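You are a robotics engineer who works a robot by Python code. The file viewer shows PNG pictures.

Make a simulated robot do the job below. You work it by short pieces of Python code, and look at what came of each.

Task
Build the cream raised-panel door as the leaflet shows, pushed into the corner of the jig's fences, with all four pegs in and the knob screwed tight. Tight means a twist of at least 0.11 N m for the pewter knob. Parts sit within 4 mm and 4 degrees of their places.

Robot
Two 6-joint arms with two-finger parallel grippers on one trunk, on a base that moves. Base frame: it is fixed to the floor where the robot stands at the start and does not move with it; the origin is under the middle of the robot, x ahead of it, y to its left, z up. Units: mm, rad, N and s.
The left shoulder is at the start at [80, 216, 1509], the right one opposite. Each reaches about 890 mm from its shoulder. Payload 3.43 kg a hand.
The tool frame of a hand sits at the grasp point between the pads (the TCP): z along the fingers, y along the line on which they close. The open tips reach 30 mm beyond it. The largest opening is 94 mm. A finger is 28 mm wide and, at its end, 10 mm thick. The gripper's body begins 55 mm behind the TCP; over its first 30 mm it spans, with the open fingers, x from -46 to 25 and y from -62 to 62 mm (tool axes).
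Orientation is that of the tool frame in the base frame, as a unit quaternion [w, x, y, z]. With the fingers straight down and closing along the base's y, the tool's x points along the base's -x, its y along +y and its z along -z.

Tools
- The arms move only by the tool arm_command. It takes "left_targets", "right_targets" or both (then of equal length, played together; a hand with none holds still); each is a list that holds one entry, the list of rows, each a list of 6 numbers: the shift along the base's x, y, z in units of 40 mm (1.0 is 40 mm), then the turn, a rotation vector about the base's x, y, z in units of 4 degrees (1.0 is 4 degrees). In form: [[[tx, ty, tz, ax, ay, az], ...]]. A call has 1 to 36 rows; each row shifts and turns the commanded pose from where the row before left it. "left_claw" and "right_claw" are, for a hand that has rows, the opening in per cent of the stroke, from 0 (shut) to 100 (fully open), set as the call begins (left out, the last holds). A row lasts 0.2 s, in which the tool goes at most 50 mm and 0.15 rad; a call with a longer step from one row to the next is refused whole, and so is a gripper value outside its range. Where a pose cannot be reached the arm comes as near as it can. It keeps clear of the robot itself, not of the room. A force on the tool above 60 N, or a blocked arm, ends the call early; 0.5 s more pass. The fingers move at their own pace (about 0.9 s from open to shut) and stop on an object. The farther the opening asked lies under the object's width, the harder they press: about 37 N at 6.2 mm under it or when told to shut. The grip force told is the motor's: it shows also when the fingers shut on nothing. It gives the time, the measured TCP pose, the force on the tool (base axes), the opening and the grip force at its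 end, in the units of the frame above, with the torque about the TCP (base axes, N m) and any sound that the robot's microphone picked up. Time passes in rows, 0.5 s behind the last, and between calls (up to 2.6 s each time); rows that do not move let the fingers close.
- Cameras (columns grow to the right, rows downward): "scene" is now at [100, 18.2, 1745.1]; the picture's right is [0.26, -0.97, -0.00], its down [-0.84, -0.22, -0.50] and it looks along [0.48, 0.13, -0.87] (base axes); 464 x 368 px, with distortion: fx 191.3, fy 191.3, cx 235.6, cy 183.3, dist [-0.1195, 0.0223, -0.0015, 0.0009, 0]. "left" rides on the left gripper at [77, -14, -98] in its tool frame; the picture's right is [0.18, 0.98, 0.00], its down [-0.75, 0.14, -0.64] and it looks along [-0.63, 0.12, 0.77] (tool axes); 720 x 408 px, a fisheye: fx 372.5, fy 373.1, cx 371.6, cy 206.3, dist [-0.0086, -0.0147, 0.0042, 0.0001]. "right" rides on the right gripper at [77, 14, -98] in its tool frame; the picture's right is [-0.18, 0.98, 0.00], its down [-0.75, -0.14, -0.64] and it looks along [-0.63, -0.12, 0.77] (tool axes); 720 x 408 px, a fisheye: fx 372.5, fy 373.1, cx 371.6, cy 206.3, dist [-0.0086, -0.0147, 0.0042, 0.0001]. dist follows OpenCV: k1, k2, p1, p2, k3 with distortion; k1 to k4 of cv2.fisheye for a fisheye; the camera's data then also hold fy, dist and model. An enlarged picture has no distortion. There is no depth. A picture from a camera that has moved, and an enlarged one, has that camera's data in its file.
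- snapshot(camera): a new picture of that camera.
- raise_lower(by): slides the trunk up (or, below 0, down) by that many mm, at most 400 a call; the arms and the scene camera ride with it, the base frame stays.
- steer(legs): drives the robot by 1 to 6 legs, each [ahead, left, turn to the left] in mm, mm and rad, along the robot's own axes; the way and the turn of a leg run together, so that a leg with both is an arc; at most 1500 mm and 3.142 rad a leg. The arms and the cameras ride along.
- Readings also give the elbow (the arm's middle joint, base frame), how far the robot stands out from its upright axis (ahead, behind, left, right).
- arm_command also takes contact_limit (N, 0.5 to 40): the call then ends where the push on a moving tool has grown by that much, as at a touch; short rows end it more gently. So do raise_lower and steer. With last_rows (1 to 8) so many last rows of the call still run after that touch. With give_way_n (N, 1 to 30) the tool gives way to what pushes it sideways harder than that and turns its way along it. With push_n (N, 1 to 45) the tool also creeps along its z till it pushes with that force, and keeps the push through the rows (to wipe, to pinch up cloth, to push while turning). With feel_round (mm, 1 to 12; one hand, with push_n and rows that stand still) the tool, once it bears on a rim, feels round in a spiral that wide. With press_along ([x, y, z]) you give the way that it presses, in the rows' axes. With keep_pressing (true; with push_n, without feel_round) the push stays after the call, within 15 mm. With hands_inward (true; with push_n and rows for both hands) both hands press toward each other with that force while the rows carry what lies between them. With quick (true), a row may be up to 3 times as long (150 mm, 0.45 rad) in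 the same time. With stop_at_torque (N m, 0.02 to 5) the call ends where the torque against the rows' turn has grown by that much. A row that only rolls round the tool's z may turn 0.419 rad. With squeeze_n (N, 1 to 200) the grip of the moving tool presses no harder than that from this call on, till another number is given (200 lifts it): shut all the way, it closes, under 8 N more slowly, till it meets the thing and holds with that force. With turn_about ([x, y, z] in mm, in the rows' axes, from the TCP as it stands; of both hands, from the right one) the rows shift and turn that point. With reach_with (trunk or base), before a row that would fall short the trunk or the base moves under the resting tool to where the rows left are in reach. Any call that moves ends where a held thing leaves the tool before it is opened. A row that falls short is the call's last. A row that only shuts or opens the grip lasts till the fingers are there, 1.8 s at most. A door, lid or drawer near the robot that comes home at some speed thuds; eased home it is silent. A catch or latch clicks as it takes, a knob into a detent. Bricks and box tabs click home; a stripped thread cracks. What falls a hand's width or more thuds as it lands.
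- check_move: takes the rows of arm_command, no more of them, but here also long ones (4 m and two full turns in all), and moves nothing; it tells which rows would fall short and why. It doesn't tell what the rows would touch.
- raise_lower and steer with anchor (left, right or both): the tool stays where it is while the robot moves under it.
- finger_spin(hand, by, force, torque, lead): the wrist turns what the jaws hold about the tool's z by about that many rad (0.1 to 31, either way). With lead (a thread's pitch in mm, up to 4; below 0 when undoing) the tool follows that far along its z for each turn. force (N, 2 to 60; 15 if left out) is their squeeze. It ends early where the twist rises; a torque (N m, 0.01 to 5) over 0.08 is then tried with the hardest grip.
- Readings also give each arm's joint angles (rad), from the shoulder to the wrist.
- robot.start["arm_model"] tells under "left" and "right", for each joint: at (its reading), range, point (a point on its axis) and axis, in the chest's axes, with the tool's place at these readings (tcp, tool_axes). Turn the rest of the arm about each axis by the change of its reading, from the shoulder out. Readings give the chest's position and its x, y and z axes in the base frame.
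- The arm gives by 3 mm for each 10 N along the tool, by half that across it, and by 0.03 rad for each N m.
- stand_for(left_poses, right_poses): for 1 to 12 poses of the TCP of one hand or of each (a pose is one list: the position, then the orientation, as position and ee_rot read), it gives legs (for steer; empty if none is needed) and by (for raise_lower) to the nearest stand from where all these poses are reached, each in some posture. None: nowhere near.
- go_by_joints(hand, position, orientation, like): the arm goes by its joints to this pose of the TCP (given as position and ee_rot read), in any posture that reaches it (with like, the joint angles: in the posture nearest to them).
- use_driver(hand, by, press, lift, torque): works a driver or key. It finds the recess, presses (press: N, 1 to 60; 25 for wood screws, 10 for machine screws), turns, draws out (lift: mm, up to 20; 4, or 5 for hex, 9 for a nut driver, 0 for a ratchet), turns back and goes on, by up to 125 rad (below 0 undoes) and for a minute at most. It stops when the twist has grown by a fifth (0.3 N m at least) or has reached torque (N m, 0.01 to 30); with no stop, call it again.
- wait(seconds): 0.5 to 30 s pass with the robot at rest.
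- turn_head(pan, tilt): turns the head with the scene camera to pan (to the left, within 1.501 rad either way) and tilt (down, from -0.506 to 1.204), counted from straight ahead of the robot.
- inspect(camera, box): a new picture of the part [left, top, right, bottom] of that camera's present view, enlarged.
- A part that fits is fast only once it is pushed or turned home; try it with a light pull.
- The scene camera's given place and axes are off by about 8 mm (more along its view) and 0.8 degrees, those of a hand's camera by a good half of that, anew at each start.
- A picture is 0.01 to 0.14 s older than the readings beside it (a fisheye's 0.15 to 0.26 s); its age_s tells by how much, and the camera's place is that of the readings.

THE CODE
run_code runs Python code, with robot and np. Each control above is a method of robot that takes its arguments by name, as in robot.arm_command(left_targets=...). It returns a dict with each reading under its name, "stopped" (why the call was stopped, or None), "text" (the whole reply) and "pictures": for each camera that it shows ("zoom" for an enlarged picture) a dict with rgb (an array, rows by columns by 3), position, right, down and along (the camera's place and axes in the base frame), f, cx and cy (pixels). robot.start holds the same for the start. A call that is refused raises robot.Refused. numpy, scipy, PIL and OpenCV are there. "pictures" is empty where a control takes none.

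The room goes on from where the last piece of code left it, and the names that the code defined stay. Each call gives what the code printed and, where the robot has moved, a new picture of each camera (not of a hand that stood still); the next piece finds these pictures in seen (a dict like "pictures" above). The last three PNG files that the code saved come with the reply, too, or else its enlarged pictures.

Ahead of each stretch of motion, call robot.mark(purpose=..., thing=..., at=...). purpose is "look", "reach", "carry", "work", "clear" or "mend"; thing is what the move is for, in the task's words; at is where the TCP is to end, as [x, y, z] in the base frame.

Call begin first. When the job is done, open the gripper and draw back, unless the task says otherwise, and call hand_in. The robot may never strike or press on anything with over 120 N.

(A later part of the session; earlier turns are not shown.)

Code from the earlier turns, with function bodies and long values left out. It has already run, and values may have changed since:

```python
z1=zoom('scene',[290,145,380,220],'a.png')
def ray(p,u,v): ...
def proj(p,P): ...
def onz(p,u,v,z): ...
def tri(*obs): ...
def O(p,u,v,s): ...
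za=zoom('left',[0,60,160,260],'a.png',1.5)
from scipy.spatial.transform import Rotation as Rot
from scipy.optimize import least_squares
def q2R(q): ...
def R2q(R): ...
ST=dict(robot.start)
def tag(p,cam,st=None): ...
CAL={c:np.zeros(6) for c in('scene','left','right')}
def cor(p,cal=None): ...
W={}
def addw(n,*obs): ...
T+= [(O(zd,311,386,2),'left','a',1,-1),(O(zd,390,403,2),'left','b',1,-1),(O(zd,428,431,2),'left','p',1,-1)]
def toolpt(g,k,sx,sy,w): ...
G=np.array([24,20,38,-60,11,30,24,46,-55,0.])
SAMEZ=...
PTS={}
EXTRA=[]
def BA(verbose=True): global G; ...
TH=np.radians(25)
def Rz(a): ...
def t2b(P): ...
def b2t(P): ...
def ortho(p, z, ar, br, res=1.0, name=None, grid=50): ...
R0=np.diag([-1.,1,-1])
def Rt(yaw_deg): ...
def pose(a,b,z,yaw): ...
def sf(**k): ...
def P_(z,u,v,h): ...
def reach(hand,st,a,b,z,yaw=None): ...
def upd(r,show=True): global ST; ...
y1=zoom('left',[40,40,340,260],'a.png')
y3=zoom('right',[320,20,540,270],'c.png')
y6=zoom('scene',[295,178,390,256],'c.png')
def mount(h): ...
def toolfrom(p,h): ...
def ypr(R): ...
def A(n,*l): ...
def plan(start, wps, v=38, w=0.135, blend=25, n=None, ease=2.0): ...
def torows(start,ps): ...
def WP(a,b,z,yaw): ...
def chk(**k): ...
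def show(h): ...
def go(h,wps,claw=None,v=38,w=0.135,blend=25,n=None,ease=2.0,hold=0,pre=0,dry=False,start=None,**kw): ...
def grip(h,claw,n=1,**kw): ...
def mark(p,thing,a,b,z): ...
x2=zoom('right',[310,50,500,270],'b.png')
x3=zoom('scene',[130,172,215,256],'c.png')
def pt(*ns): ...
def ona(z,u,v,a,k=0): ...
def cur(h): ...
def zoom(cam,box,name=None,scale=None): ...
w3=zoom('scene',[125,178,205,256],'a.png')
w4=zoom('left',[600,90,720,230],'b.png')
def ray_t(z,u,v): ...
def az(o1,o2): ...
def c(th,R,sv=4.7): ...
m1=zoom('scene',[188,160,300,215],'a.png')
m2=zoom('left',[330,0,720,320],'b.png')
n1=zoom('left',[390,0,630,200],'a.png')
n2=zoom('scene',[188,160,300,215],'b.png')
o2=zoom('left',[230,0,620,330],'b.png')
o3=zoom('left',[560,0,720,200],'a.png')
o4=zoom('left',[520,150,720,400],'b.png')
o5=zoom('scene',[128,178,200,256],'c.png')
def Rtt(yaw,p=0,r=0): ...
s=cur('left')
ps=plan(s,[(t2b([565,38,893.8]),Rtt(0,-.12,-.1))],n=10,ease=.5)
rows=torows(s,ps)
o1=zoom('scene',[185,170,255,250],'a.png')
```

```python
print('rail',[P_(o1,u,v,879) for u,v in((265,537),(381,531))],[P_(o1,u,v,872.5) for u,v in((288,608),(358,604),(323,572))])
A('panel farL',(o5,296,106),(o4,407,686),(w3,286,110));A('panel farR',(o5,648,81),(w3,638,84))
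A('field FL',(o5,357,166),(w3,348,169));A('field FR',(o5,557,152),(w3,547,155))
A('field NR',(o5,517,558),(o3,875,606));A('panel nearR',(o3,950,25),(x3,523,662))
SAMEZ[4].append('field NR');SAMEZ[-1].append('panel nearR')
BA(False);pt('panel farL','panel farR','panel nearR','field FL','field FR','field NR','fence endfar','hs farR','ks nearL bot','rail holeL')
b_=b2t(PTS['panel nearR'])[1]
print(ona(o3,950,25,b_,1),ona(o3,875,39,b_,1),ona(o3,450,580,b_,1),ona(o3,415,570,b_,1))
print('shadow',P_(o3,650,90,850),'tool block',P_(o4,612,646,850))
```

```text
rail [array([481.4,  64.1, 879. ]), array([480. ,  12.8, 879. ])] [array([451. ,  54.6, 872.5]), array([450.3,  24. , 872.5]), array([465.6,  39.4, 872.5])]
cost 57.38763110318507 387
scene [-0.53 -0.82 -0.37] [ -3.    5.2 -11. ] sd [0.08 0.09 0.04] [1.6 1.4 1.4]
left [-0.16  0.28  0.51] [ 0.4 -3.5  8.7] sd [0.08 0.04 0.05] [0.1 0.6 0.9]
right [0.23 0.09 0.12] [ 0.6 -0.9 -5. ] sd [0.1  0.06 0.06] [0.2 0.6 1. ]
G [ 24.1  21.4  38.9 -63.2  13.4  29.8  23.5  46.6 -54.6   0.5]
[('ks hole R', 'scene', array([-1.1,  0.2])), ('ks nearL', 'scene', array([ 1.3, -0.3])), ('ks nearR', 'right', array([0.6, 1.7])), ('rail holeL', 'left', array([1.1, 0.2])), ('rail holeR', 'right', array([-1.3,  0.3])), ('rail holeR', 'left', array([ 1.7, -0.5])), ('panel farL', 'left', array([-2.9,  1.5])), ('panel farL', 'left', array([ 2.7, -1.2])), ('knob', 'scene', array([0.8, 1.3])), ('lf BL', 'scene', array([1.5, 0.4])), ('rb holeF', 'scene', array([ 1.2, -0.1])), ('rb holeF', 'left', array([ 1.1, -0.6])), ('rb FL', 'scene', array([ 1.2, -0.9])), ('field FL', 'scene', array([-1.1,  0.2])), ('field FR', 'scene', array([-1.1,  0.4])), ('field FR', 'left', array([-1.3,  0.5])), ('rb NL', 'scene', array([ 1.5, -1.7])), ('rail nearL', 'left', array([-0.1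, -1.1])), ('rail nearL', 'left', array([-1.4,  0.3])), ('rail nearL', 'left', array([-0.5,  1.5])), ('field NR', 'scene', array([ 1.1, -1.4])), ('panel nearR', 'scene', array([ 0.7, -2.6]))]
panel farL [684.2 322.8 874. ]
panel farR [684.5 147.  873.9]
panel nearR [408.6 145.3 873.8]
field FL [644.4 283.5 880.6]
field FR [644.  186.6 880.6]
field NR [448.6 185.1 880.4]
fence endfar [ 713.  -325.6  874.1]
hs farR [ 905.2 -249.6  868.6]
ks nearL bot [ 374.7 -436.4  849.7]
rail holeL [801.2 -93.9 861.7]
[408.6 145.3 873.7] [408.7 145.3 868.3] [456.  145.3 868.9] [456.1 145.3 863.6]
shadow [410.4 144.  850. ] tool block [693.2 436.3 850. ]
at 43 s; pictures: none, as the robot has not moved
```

```python
for n in('panel farL','panel farR','panel nearR','field FR','field NR'):
    ob=W[n];sc=[o for o in ob if o[0]['cam']=='scene']
    for o in ob:
        if o[0]['cam']!='scene':
            print(n,[ (b2t(tri((cor(o[0]),o[1],o[2]),(cor(s_[0]),s_[1],s_[2]))[0]).round(1).tolist()) for s_ in sc[-2:]])
from scipy.sparse import lil_matrix
NU={}
def key(p): return (p['cam'],)+tuple(np.round(p['position'],1))
def cor(p,cal=None,nu=None):
    c=(cal or CAL)[p['cam']]+(NU if nu is None else nu).get(key(p),0)
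    if '_R' not in p:
        U,_,Vt=np.linalg.svd(np.array([p['right'],p['down'],p['along']],float).T);p['_R']=U@Vt
    R=p['_R'];R2=R@Rot.from_rotvec(c[:3]).as_matrix()
    q=dict(p);q['position']=np.array(p['position'])+R@c[3:];q['right'],q['down'],q['along']=R2.T
    return q
def BA(sa_=0.0015,st_=0.5,th=0.8):
    global G
    names=[n for n in W if len(W[n])>=2]
    for n in names:
        if n not in PTS: PTS[n]=tri(*[(cor(p),u,v) for p,u,v in W[n]])[0]
    keys=sorted({key(p) for n in names for p,_,_ in W[n]});m=28+3*len(names)
    x0=np.concatenate([CAL['scene'],CAL['left'],CAL['right'],G]+[PTS[n] for n in names]+[NU.get(k,np.zeros(6)) for k in keys])
    def f(x,det=False):
        cal={'scene':x[:6],'left':x[6:12],'right':x[12:18]};g=x[18:28];P=dict(zip(names,x[28:m].reshape(-1,3)));nu=dict(zip(keys,x[m:].reshape(-1,6)))
        cache={};r=[];lab=[]
        def res(p,u,v,X,fl,own=False):
            if (id(p),own) not in cache: cache[(id(p),own)]=cor(p,cal,{} if own else nu)
            q=cache[(id(p),own)];d=np.linalg.norm(X-q['position']);e=(proj(q,X)-[u,v])/q['f']*d
            return e,np.hypot(fl,.7*d/q['f'])
        for n in names:
            for p,u,v in W[n]:
                e,s=res(p,u,v,P[n],0.3);r+=list(e/s);lab.append((n,p['cam'],e.round(1)))
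        for (p,u,v),h,k,sx,sy in T:
            t,R,w=p['tool'][h];e,s=res(p,u,v,t+R@toolpt(g,k,sx,sy,w),0.25 if p['cam']==h else 0.7,p['cam']==h);r+=list(e/s);lab.append((k,p['cam'],e.round(1)))
        for grp in SAMEZ:
            zz=np.array([P[n][2] for n in grp if n in P]);r+=list((zz-zz.mean())/0.3)
        for c,sa,st in(('scene',.012,7),('left',.007,4),('right',.007,4)):
            r+=list(cal[c][:3]/sa)+list(cal[c][3:]/st)
        r+=list((x[m:].reshape(-1,6)/([sa_]*3+[st_]*3)).ravel())
        r+=[(g[5]-30)/1.0,g[9]/0.5,(g[8]+55)/2,(g[6]-25)/2]
        for fn in EXTRA: r+=list(fn(P))
        return lab if det else np.array(r)
    s=least_squares(f,x0,loss='soft_l1',f_scale=2,x_scale='jac',max_nfev=12)
    x=s.x;CAL['scene']=x[:6];CAL['left']=x[6:12];CAL['right']=x[12:18];G=x[18:28]
    for n,P in zip(names,x[28:m].reshape(-1,3)): PTS[n]=P
    for k,v in zip(keys,x[m:].reshape(-1,6)): NU[k]=v
    sd=np.sqrt(np.diag(np.linalg.inv(s.jac.T@s.jac)))
    print('cost',s.cost,len(s.fun))
    for i,c in enumerate(CAL): print(c,np.degrees(CAL[c][:3]).round(2),CAL[c][3:].round(1),'sd',np.degrees(sd[6*i:6*i+3]).round(2),sd[6*i+3:6*i+6].round(1))
    print('G',G.round(1))
    for k in keys: print(k[0],np.degrees(NU[k][:3]).round(2),NU[k][3:].round(1),end=' | ')
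    print([l for l in f(x,True) if np.abs(l[2]).max()>th])
A('rail holeL',(w4,503,570),(m2,907,613),(n2,361,180));A('rail holeR',(n2,670,158));A('tn2',(w4,745,470));A('tn1',(w4,501,420));A('rail farL',(w4,621,752),(n2,383,138))
A('fence endfar',(n1,662,900),(m1,772,264));A('fence endnear',(n1,478,872),(m1,779,300))
BA();pt('panel farL','panel farR','panel nearR','field FL','field FR','field NR','fence endfar','fence endnear','hs farR','ks nearL bot','rail holeL')
```

```text
panel farL [[681.9, 320.3, 877.6], [682.2, 321.3, 876.6]]
panel farL [[684.9, 321.9, 874.2], [684.7, 322.1, 874.2]]
panel farR [[680.9, 144.4, 880.0], [681.6, 145.0, 878.7]]
panel farR [[680.3, 144.2, 880.5], [681.0, 144.9, 879.2]]
panel nearR [[407.4, 146.9, 871.7]]
field FR [[641.6, 184.5, 885.4], [642.2, 185.3, 884.2]]
field NR [[448.1, 186.6, 879.2]]
cost 65.51649080802217 519
scene [-0.58 -0.77 -0.38] [ -3.7   4.6 -10. ] sd [0.1  0.11 0.07] [1.7 1.5 1.6]
left [-0.08  0.37  0.49] [ 0.2 -3.4  8.3] sd [0.1  0.08 0.06] [0.2 0.6 0.9]
right [ 0.16 -0.01 -0.04] [ 0.9 -0.9 -5.3] sd [0.11 0.09 0.08] [0.2 0.6 0.9]
G [ 24.   21.5  39.2 -63.3  13.5  29.8  23.4  46.8 -54.7   0.6]
left [ 0.03  0.06 -0.01] [ 0.3 -0.2 -0.6] | left [-0.04 -0.09  0.03] [-0.5  0.1  1.2] | left [-0.01  0.04  0.02] [ 0.2  0.2 -0.2] | left [ 0.06  0.03 -0.07] [ 0.  -1.1 -0.3] | left [ 0.03  0.06 -0.07] [-0.1 -0.3  0.6] | left [-0.02 -0.02 -0.  ] [-0.1  0.2 -0.1] | left [-0.03 -0.02  0.01] [-0.3  0.4  0.1] | left [ 0.01 -0.05  0.08] [ 0.1  0.  -0.2] | right [-0.05  0.03  0.05] [ 0.2  0.2 -0.3] | right [ 0.06  0.02 -0.03] [ 0.1 -0.2  0.1] | right [-0.02 -0.02 -0.01] [-0.2  0.1 -0. ] | scene [ 0.01 -0.    0.01] [-0.   0.  -0.3] | scene [0.01 0.   0.01] [ 0.  -0.   0.1] | scene [-0.02 -0.02  0.  ] [-0.  0.  0.] | scene [-0.03  0.01  0.01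] [ 0.   0.1 -0. ] | scene [ 0.   -0.01 -0.02] [ 0.  0. -0.] | scene [ 0.01  0.01 -0.01] [-0.  -0.   0.2] | scene [ 0.01  0.01 -0.  ] [ 0. -0.  0.] | [('ks nearL', 'scene', array([ 1. , -0.3])), ('ks nearR', 'right', array([0., 1.])), ('knob', 'scene', array([0.6, 1.1])), ('ph NL', 'scene', array([ 0.6, -0.9])), ('rb FL', 'scene', array([ 0.9, -0.7])), ('fence endnear', 'scene', array([-0.3, -1. ])), ('rb NL', 'scene', array([ 1.7, -1.5])), ('rail nearL', 'left', array([-0.1, -0.9])), ('rail nearL', 'left', array([-2.2,  0.3])), ('rail nearL', 'left', array([-0.3,  1.2])), ('panel nearR', 'scene', array([ 0. , -1.1]))]
panel farL [683.1 321.3 875.2]
panel farR [683.8 145.5 875.2]
panel nearR [407.5 144.9 875. ]
field FL [644.2 282.1 881.4]
field FR [643.6 185.5 881.4]
field NR [447.3 185.2 881.4]
fence endfar [ 713.5 -325.8  872.9]
fence endnear [ 689.9 -325.8  873. ]
hs farR [ 905.2 -250.   868.2]
ks nearL bot [ 374.9 -436.6  849.4]
rail holeL [801.  -93.9 861.5]
at 43 s; pictures: none, as the robot has not moved
```

```python
PC=np.array([545.5,233.2])
sL=cur('left');sR=cur('right')
pR=plan(sR,[WP(570,-460,950,10),WP(585,-110,940,62),WP(PC[0],124,925,90),WP(PC[0],124,896,90)],v=42,w=.14,blend=60,ease=2.5)
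pR=plan(sR,[WP(570,-460,950,12),WP(585,-110,940,62),WP(PC[0],124,930,90)],v=44,w=.14,blend=120,ease=2)
pR+=plan(pR[-1],[WP(PC[0],124,896,90)],n=4,ease=1.5)
pL=[sL]*3+plan(sL,[WP(559,38,926,0),WP(PC[0],342.5,926,90)],v=30,w=.12,blend=12,ease=2)
pL+=plan(pL[-1],[WP(PC[0],342.5,896,90)],n=4,ease=1.5)
print(len(pR),len(pL));pL+=[pL[-1]]*(len(pR)-len(pL))
rL,rR=torows(sL,pL),torows(sR,pR)
chk(left_targets=[rL],right_targets=[rR])
def carry_poses(c0,c1,zl,n,half,z0):
    out=[]
    for i in range(n+1):
        u=i/n;e=u*u*(3-2*u);f=np.clip((u-.15)/.85,0,1);f=f*f*(3-2*f)
        out.append((c0+(c1-c0)*e,-90*f))
    return out
cp=carry_poses(PC,np.array([515,-130.]),923,10,102,896)
def two(c,ang,z,half=102.):
    d=Rz(np.radians(ang))@[0,half,0];C=np.array([c[0],c[1],z])
    return (t2b(C+d),Rt(90+ang)),(t2b(C-d),Rt(90+ang))
qL=[pL[5],pL[12],pL[-1],two(PC,0,896)[0]];qR=[pR[8],pR[16],pR[-1],two(PC,0,896)[1]]
for c_,an in cp: l,r_=two(c_,an,923);qL.append(l);qR.append(r_)
l,r_=two([515,-130],-90,893);qL.append(l);qR.append(r_)
l,r_=two([515,-117],-90,893);qL.append(l);qR.append(r_)
chk(left_targets=[torows(sL,qL)],right_targets=[torows(sR,qR)])
```

```text
28 24
right hand would fall short: row 4, 13, 22, 23, 24, 25 (row 4: joint 5 at its end (1 is at the shoulder); short by 43.0 mm and 0.07 rad; no clear posture reaches the last pose from here; it does with the base 0.0 mm ahead and 200.0 to the left; with reach_with the robot looks for a place from which the rows are in reach)
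left hand would fall short: row 11 (row 11: the arm would meet the other arm; short by 56.0 mm and 0.209 rad; another posture of the arm reaches the last pose; with reach_with the robot looks for a place from which the rows are in reach)
right hand would fall short: row 1, 2, 3, 4, 5, 6, 7, 8, 9, 10, 11 (row 1: joint 5 at its end (1 is at the shoulder); short by 270.0 mm and 0.419 rad; another posture of the arm reaches the last pose; with reach_with the robot looks for a place from which the rows are in reach)
at 43 s; pictures: scene
```

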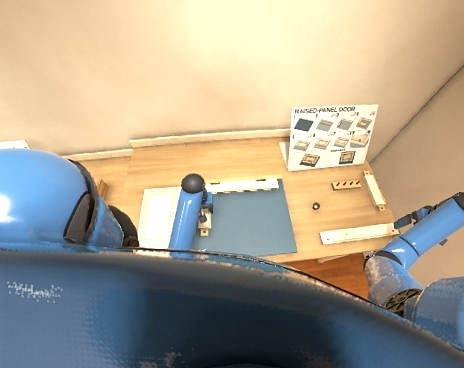

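```python
pR=plan(sR,[WP(470,-700,945,-10),WP(600,-430,925,15),WP(590,-110,925,62),WP(PC[0],124,925,90)],v=44,w=.14,blend=80,ease=2)
pR+=plan(pR[-1],[WP(PC[0],124,896,90)],n=4,ease=1.5)
pL=pL[:24]+[pL[-1]]*(len(pR)-24)
print(len(pR),len(pL));print(np.array([b2t(p) for p,_ in pR]).round(0).tolist())
rL,rR=torows(sL,pL),torows(sR,pR)
r=chk(left_targets=[rL],right_targets=[rR]);print({k:v for k,v in r.items() if k not in('pictures','text')})
```

```text
29 29
[[383.0, -757.0, 980.0], [409.0, -740.0, 970.0], [439.0, -719.0, 958.0], [465.0, -692.0, 949.0], [489.0, -657.0, 943.0], [510.0, -617.0, 939.0], [529.0, -578.0, 936.0], [547.0, -540.0, 933.0], [565.0, -502.0, 930.0], [581.0, -463.0, 928.0], [592.0, -423.0, 926.0], [597.0, -382.0, 925.0], [597.0, -340.0, 925.0], [596.0, -297.0, 925.0], [595.0, -255.0, 925.0], [593.0, -212.0, 925.0], [592.0, -170.0, 925.0], [589.0, -127.0, 925.0], [584.0, -85.0, 925.0], [577.0, -43.0, 925.0], [569.0, -1.0, 925.0], [561.0, 40.0, 925.0], [553.0, 82.0, 925.0], [547.0, 114.0, 925.0], [546.0, 124.0, 925.0], [546.0, 124.0, 921.0], [546.0, 124.0, 910.0], [546.0, 124.0, 900.0], [546.0, 124.0, 896.0]]
right hand would fall short: row 22, 23, 24, 25 (row 22: the arm would meet the robot's body; short by 29.0 mm and 0.052 rad; no clear posture reaches the last pose from here; it does with the base 0.0 mm ahead and 200.0 to the left; with reach_with the robot looks for a place from which the rows are in reach)
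{'stopped': None, 'right hand would fall short': "row 22, 23, 24, 25 (row 22: the arm would meet the robot's body; short by 29.0 mm and 0.052 rad; no clear posture reaches the last pose from here; it does with the base 0.0 mm ahead and 200.0 to the left; with reach_with the robot looks for a place from which the rows are in reach)"}
at 43 s; pictures: scene
```

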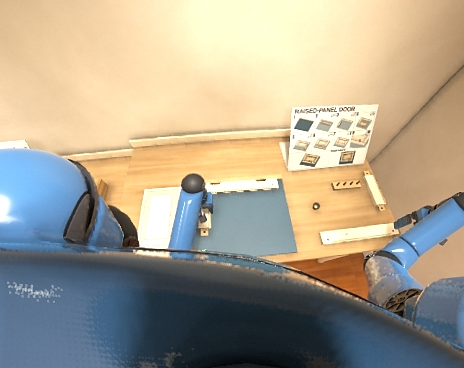

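```python
def stand_now():
    x,y,h=ST['robot x, y, heading'];return np.array([x,y,0.]),h
def emu(st):
    p0,h0=stand_now();p1=t2b([st[0],st[1],0]);h1=TH+np.radians(st[2]);D=Rz(h0-h1)
    return lambda q:(p0+D@(q[0]-p1),D@q[1])
print(b2t(stand_now()[0]),np.degrees(stand_now()[1]-TH))
def test(st):
    E=emu(st)
    p0,h0=stand_now()
    qL=[WP(559,38,926,0),E(WP(520,260,926,45)),E(WP(PC[0],342.5,926,90)),E(WP(PC[0],342.5,926,90)),E(WP(PC[0],342.5,896,90)),E(two(PC,0,896)[0])]
    qR=[WP(480,-690,935,-10),E(WP(640,-400,925,30)),E(WP(590,-110,925,62)),E(WP(PC[0],124,925,90)),E(WP(PC[0],124,896,90)),E(two(PC,0,896)[1])]
    for c_,an in cp: l,r_=two(c_,an,923);qL.append(E(l));qR.append(E(r_))
    for c_ in([515,-130],[515,-117]):
        l,r_=two(c_,-90,893);qL.append(E(l));qR.append(E(r_))
    print(st);chk(left_targets=[torows(sL,qL)],right_targets=[torows(sR,qR)])
for st in((159,-66,0),(159,-66,5),(140,-66,5),(140,-30,0),(120,-50,5)): test(st)
```

```text
[158.83716008 -66.12266313   0.        ] -19.957971402848756
(159, -66, 0)
every row is in reach
(159, -66, 5)
every row is in reach
(140, -66, 5)
every row is in reach
(140, -30, 0)
every row is in reach
(120, -50, 5)
every row is in reach
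at 43 s; pictures: scene
```

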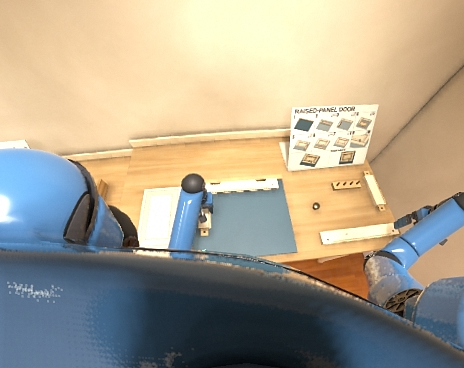

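```python
mark('clear','left rail',558,38,926)
s=cur('left');t=b2t(s[0])
r=go('left',[(t[0]-1,t[1],926,0)],claw=100,pre=3,n=3,ease=1)
mark('reach','panel',PC[0],342,896)
r=upd(robot.steer(legs=[[-14,0,0.39]]))
print(b2t(stand_now()[0]),np.degrees(stand_now()[1]-TH))
p1=zoom('scene',[170,165,290,256],'a.png')
p2=zoom('left',[0,0,720,408],'b.png')
```

```text
t 45.2 stopped None
  left [561.4  38.3 925.9] ypr [ 0.41 -0.16  0.2 ] F [-0.6  0.7 -0.7] T [ 0.01 -0.   -0.04] w 93.6 gf 0.1
  right [ 375.  -762.5  982.5] ypr [-19.96   0.     0.  ] F [ 0.7 -0.4  0.2] T [ 0.03 -0.01  0.02] w 93.9 gf 0.1
  > left joints allow a turn about the tool's z of: [3.142, -2.618]
  > stops so far: 1, the hardest at 64 N
  base [171.8, 7.1, 0.088] chest [171.1, 8.2, 1397.2]
  true left [560.9  39.3 925.4] [ 0.42 -0.19  0.23]
t 46.8 stopped None
  left [476.7 186.4 924.2] ypr [22.65 -0.05  0.1 ] F [-0.1  0.2 -0.3] T [-0.    0.01 -0.01] w 93.6 gf 0.0
  right [ 612.1 -626.4  983.9] ypr [2.54 0.08 0.14] F [ 0.4 -0.2  0. ] T [0.01 0.02 0.02] w 93.9 gf 0.0
  > stops so far: 1, the hardest at 64 N
  base [159.5, 2.6, 0.484] chest [159.1, 3.2, 1396.4]
[145.65489951 -65.0512125    0.        ] 2.731157284331843
at 47 s; pictures: scene, right, left, a.png, b.png
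```

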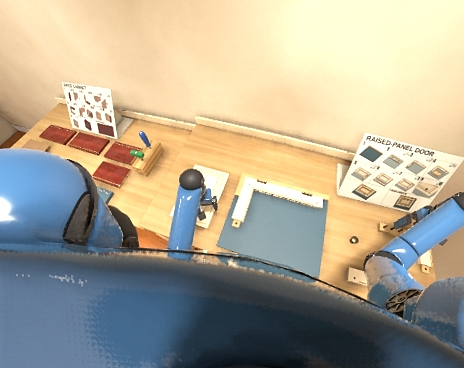

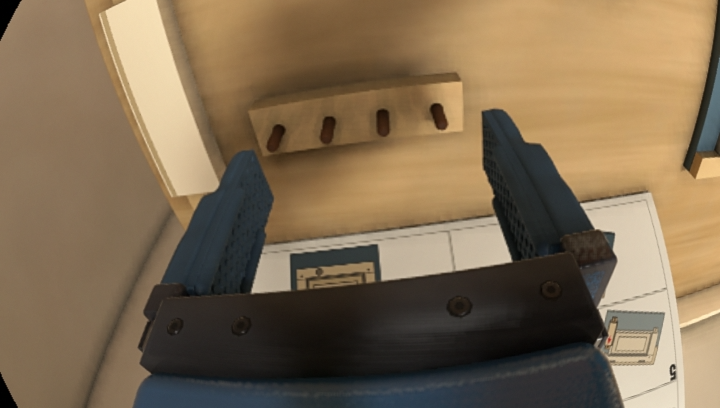

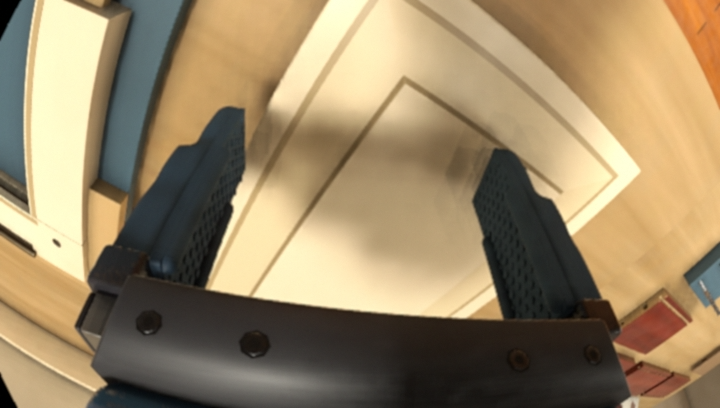

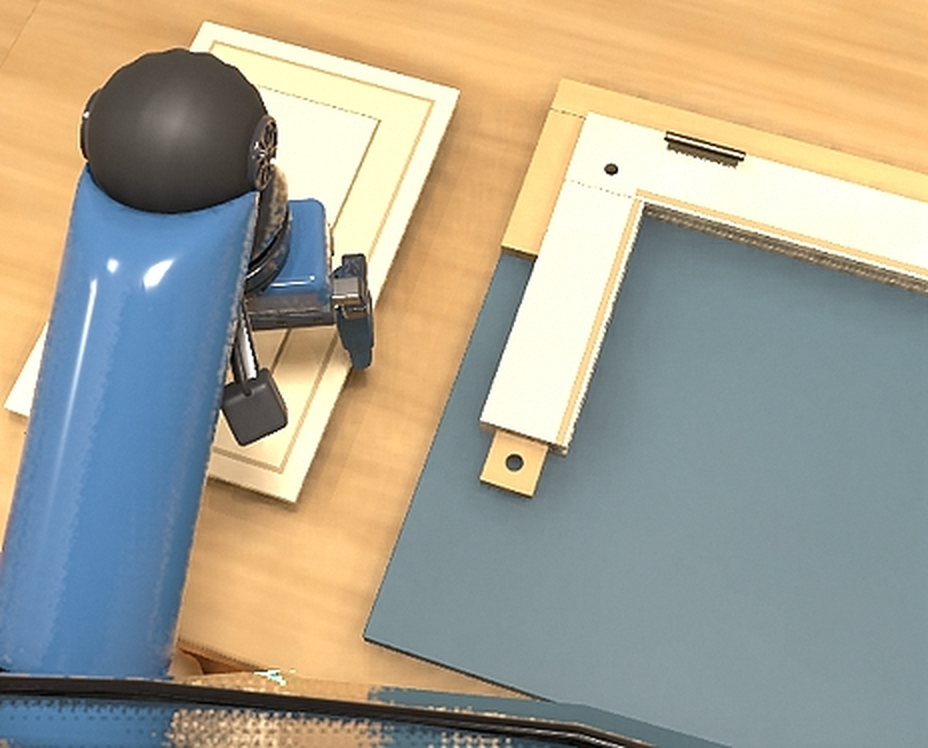

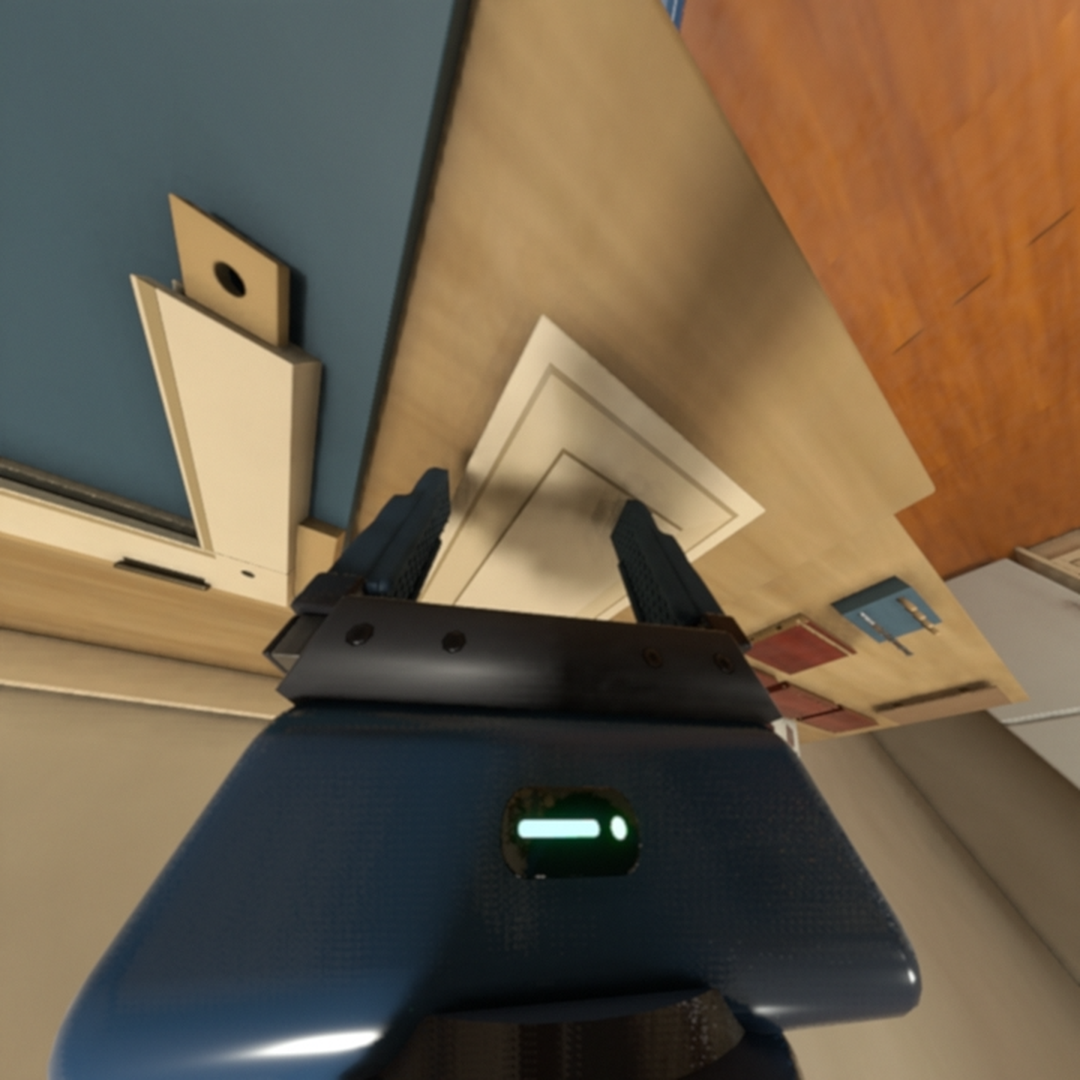

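```python
q1=zoom('right',[240,40,480,190],'a.png')
q2=zoom('left',[280,0,680,260],'b.png')
q3=zoom('right',[80,0,270,230],'c.png')
```

```text
at 47 s; pictures: a.png, b.png, c.png
```

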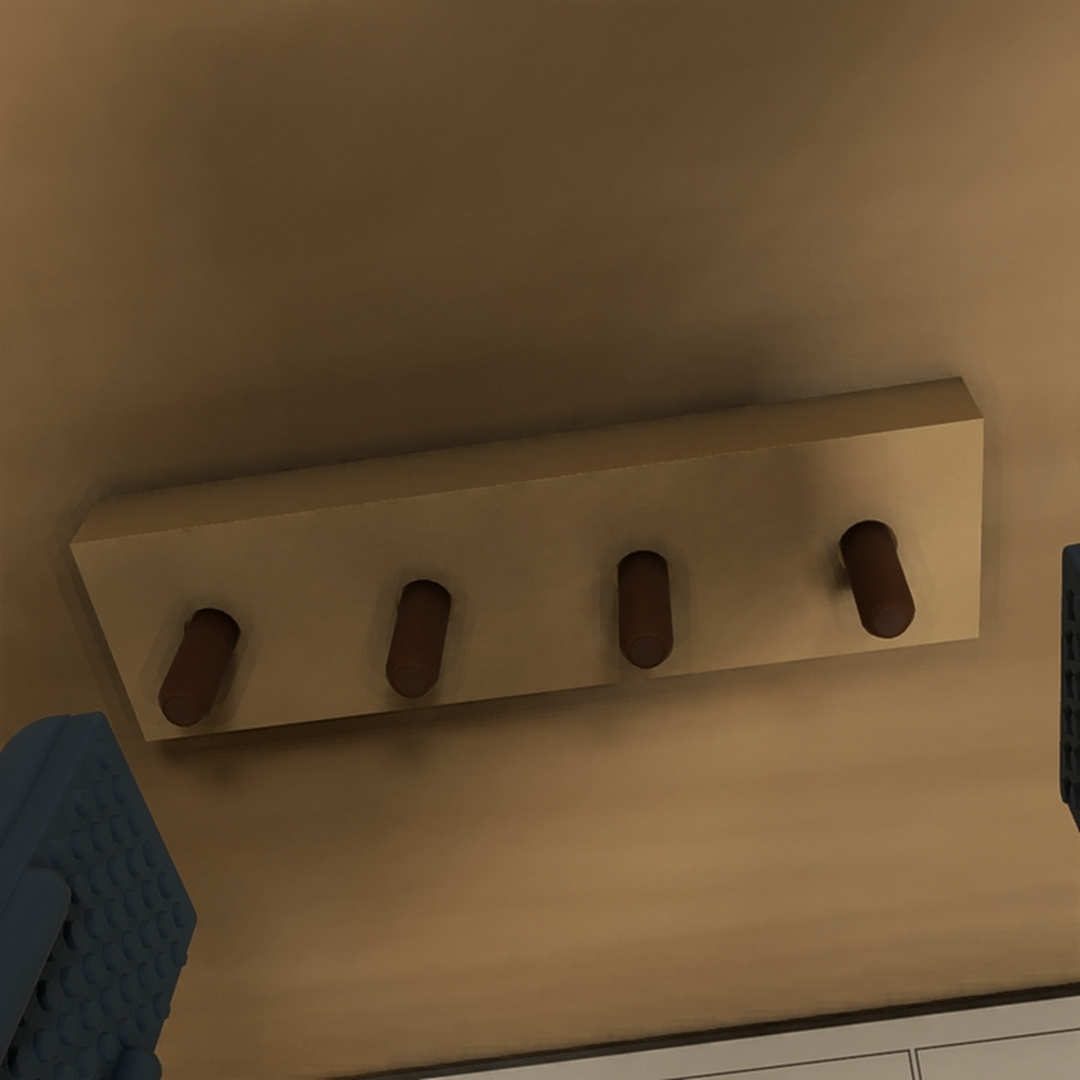

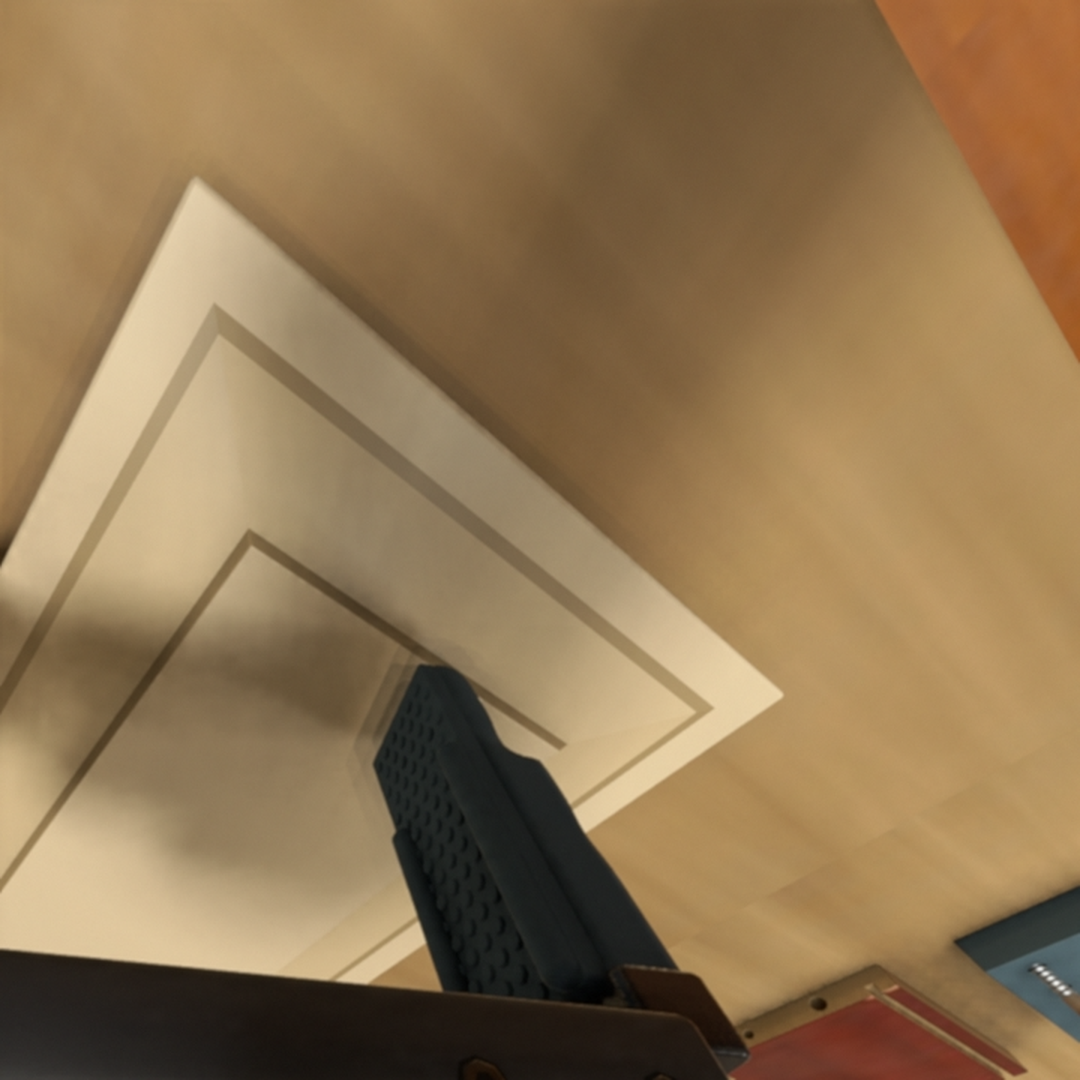

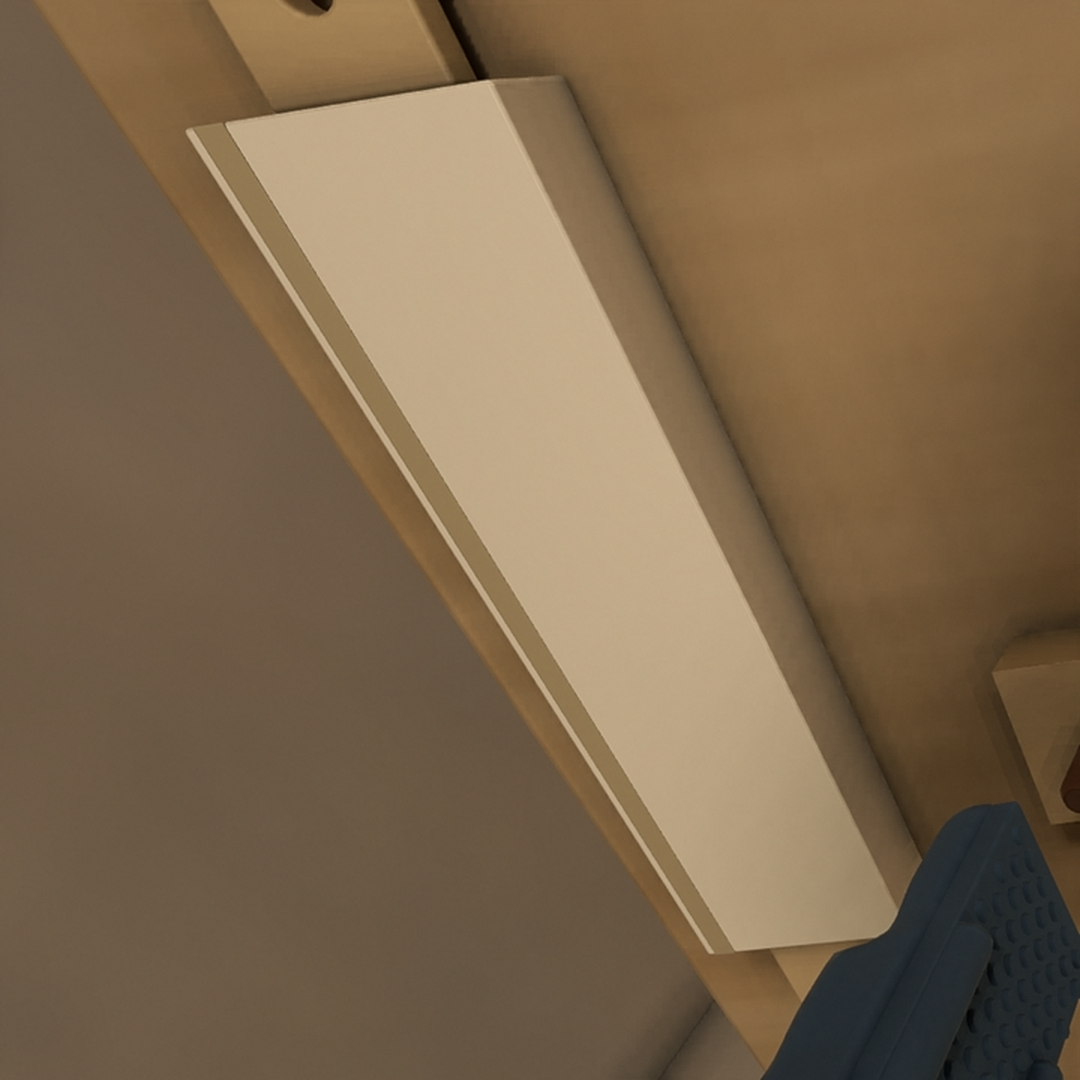

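```python
A('ph NL',(q1,984,419));A('ph FL',(q1,979,638));A('ph NR',(q1,70,544));A('ph NLb',(q1,961,377))
for i,(c1,c2,c3,c4) in enumerate(zip([(889,617),(646,648),(410,677),(182,706)],[(284,168),(339,160),(394,152),(448,144)],[(306,150),(364,145),(422,141),(480,136)],[(343,848),(281,862),(221,878),(164,893)])):
    A('peg%d'%i,(q1,*c1),(z1,*c2),(y6,*c3),(za,*c4))
SAMEZ.append(['peg%d'%i for i in range(4)])
A('rb NL',(q3,494,80));A('rb NR',(q3,186,130),(y3,423,680),(x2,601,941),(y6,720,325));A('rb FR',(q3,711,953),(y3,621,1010),(y6,610,81))
W['rb NL']=[o for o in W['rb NL'] if o[0] is not y6];W['rail nearL']=[o for o in W['rail nearL'] if o[0] is not y1];SAMEZ[0]+=['rb NR','rb FR']
A('panel nearR',(q2,196,177),(p1,296,501));A('panel nearL',(q2,784,695),(p1,4,406));A('field NR',(q2,252,547));A('panel farL',(p1,205,21));A('panel farR',(p1,460,90));A('field FR',(p1,377,120))
[g for g in SAMEZ if 'panel farL' in g][0].append('panel nearL')
A('lr hole',(p1,514,462),(p2,229,279),(o1,323,572));A('lr NL',(p1,481,421),(p2,294,364),(o1,265,537));A('lr NR',(p1,568,445),(p2,131,274),(o1,381,531));A('hs holeL',(p1,611,169),(p2,248,574),(n2,138,394))
SAMEZ.append(['lr NL','lr NR','hs holeL'])
BA();pt('panel farL','panel farR','panel nearR','panel nearL','field NR','fence endnear','lr hole','lr NL','lr NR','hs holeL','peg0','peg1','peg2','peg3','ph NL','ph NLb','rb NL','rb NR','rb FL','rb FR','ks nearL bot')
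```

```text
cost 87.84599194418742 645
scene [-0.57 -0.78 -0.35] [ -3.6   4.7 -10.5] sd [0.1  0.1  0.06] [1.5 1.5 1.4]
left [-0.01  0.38  0.47] [ 0.2 -3.2  8.1] sd [0.09 0.07 0.06] [0.2 0.6 0.9]
right [ 0.17 -0.06 -0.01] [ 1.  -0.9 -5.6] sd [0.1  0.08 0.07] [0.2 0.6 0.9]
G [ 24.   21.6  39.2 -63.5  13.5  29.9  23.4  46.9 -54.9   0.7]
left [ 0.08 -0.03 -0.01] [-0.3 -1.5 -0.1] | left [0.02 0.07 0.01] [ 0.4  0.2 -0.6] | left [-0.04 -0.09  0.02] [-0.5  0.5  1.3] | left [-0.01  0.02  0.02] [ 0.1  0.2 -0.2] | left [ 0.06  0.02 -0.07] [-0.  -1.  -0.2] | left [ 0.01  0.09 -0.06] [ 0.1 -0.2  0.7] | left [-0.03 -0.01 -0.01] [-0.   0.3 -0. ] | left [-0.03 -0.03  0.01] [-0.4  0.4  0.2] | left [ 0.   -0.02  0.07] [ 0.3  0.1 -0.3] | right [-0.06  0.04  0.03] [ 0.   0.1 -0.3] | right [ 0.07 -0.   -0.02] [ 0.  -0.2  0.2] | right [-0.04 -0.03  0.  ] [-0.3  0.2 -0.1] | right [ 0.01  0.02 -0.01] [ 0.6 -0.1 -0.3] | scene [ 0.01  0.01 -0.01] [-0.   0.  -0.4] | scene [ 0.01 -0.01  0.02] [-0.  -0.  -0.1] | scene [-0.   -0.   -0.01] [-0.  0.  0.] | scene [ 0.01  0.   -0.01] [ 0.1 -0.   0.2] | scene [-0.02 -0.03  0.  ] [-0.1  0.   0. ] | scene [-0.03  0.    0.01] [ 0.   0.1 -0. ] | scene [-0.   -0.   -0.01] [-0. -0.  0.] | scene [ 0.    0.01 -0.  ] [-0.1 -0.   0.2] | scene [ 0.    0.01 -0.  ] [ 0. -0.  0.] | [('ks nearL', 'scene', array([ 0.9, -0.4])), ('ks nearR', 'right', array([0. , 0.9])), ('ks nearL bot', 'scene', array([-1. , -0.2])), ('lf BR', 'scene', array([-0.2, -1.1])), ('ph FL', 'scene', array([ 0.9, -0.7])), ('ph NL', 'left', array([-0.1, -0.9])), ('ph NR', 'scene', array([ 0.6, -0.9])), ('ph NR', 'scene', array([ 1. , -0.2])), ('ph NLb', 'left', array([-0.8, -1.6])), ('rb holeF', 'left', array([ 0.1, -1. ])), ('rb FL', 'scene', array([ 1.1, -1.1])), ('fence endnear', 'scene', array([-0.3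, -1. ])), ('rail nearL', 'left', array([-1.1,  1. ])), ('panel nearR', 'scene', array([-0.2, -1.2])), ('peg0', 'scene', array([0.2, 1. ])), ('peg0', 'left', array([0.6, 1.3])), ('peg1', 'scene', array([0.5, 0.9])), ('peg1', 'left', array([0.5, 2.4])), ('peg2', 'left', array([0.3, 1.7])), ('peg3', 'left', array([-0.1,  1.5])), ('rb FR', 'scene', array([-1.3,  0.2])), ('lr NR', 'scene', array([-0.5, -0.9]))]
panel farL [683.1 321.5 875.4]
panel farR [683.7 145.6 875.4]
panel nearR [407.5 145.5 875.2]
panel nearL [407.2 322.1 875.4]
field NR [447.5 185.8 881.6]
fence endnear [ 690.1 -325.9  872.8]
lr hole [465.   39.4 874.3]
lr NL [480.6  63.8 879.2]
lr NR [480.9  13.6 879.1]
hs holeL [655.6  38.5 879.2]
peg0 [ 634.9 -585.   888.7]
peg1 [ 635.  -620.   888.6]
peg2 [ 635.  -655.   888.6]
peg3 [ 635.3 -689.9  888.5]
ph NL [ 617.5 -567.6  865.9]
ph NLb [ 617.7 -567.6  848.6]
rb NL [ 517.5 -745.4  867.9]
rb NR [ 516.5 -795.4  867.9]
rb FL [ 677.1 -749.6  868. ]
rb FR [ 675.3 -798.3  868.1]
ks nearL bot [ 374.9 -436.6  848.9]
at 47 s; pictures: none, as the robot has not moved
```

```python
PC=np.array([545.4,233.7])
sL=cur('left');sR=cur('right')
pR=plan(sR,[WP(645,-480,940,18),WP(610,-110,927,62),WP(PC[0],125,926,90)],v=44,w=.14,blend=100,ease=2)
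pR+=plan(pR[-1],[WP(PC[0],125.5,896,90)],n=4,ease=1.5)
pL=plan(sL,[WP(PC[0],342.5,924,90)],v=30,w=.11,ease=2)
pL+=plan(pL[-1],[WP(PC[0],342,896,90)],n=4,ease=1.5)
print(len(pR),len(pL));pL+=[pL[-1]]*(len(pR)-len(pL))
rL,rR=torows(sL,pL),torows(sR,pR)
r=chk(left_targets=[rL],right_targets=[rR])
if r['text'].startswith('every row'):
    mark('reach','panel',PC[0],342,896)
    r=upd(robot.arm_command(left_targets=[rL],right_targets=[rR]));show('left');show('right')
    u1=zoom('left',[130,0,620,330],'a.png');u2=zoom('right',[130,0,620,330],'b.png');u3=zoom('scene',[160,150,260,250],'c.png')
```

```text
24 17
every row is in reach
t 52.0 stopped None
  left [545.2 341.2 896.7] ypr [89.91 -0.06 -0.1 ] F [ 0.  -0.7  1.1] T [-0.    0.01 -0.01] w 93.6 gf 0.0
  right [545.6 124.8 895.6] ypr [90.   -0.13  0.22] F [0.4 0.5 0.4] T [0.   0.01 0.03] w 93.9 gf 0.1
  > left joints allow a turn about the tool's z of: [4.014, -1.92]
  > right joints allow a turn about the tool's z of: [3.665, -2.269]
  > stops so far: 1, the hardest at 64 N
  base [159.5, 2.6, 0.484] chest [158.8, 3.3, 1396.4]
  true left [545.2 341.4 897. ] [89.91 -0.07 -0.13]
  true right [545.6 124.8 895.8] [89.98 -0.14  0.12]
at 52 s; pictures: scene, right, left, a.png, b.png, c.png
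```

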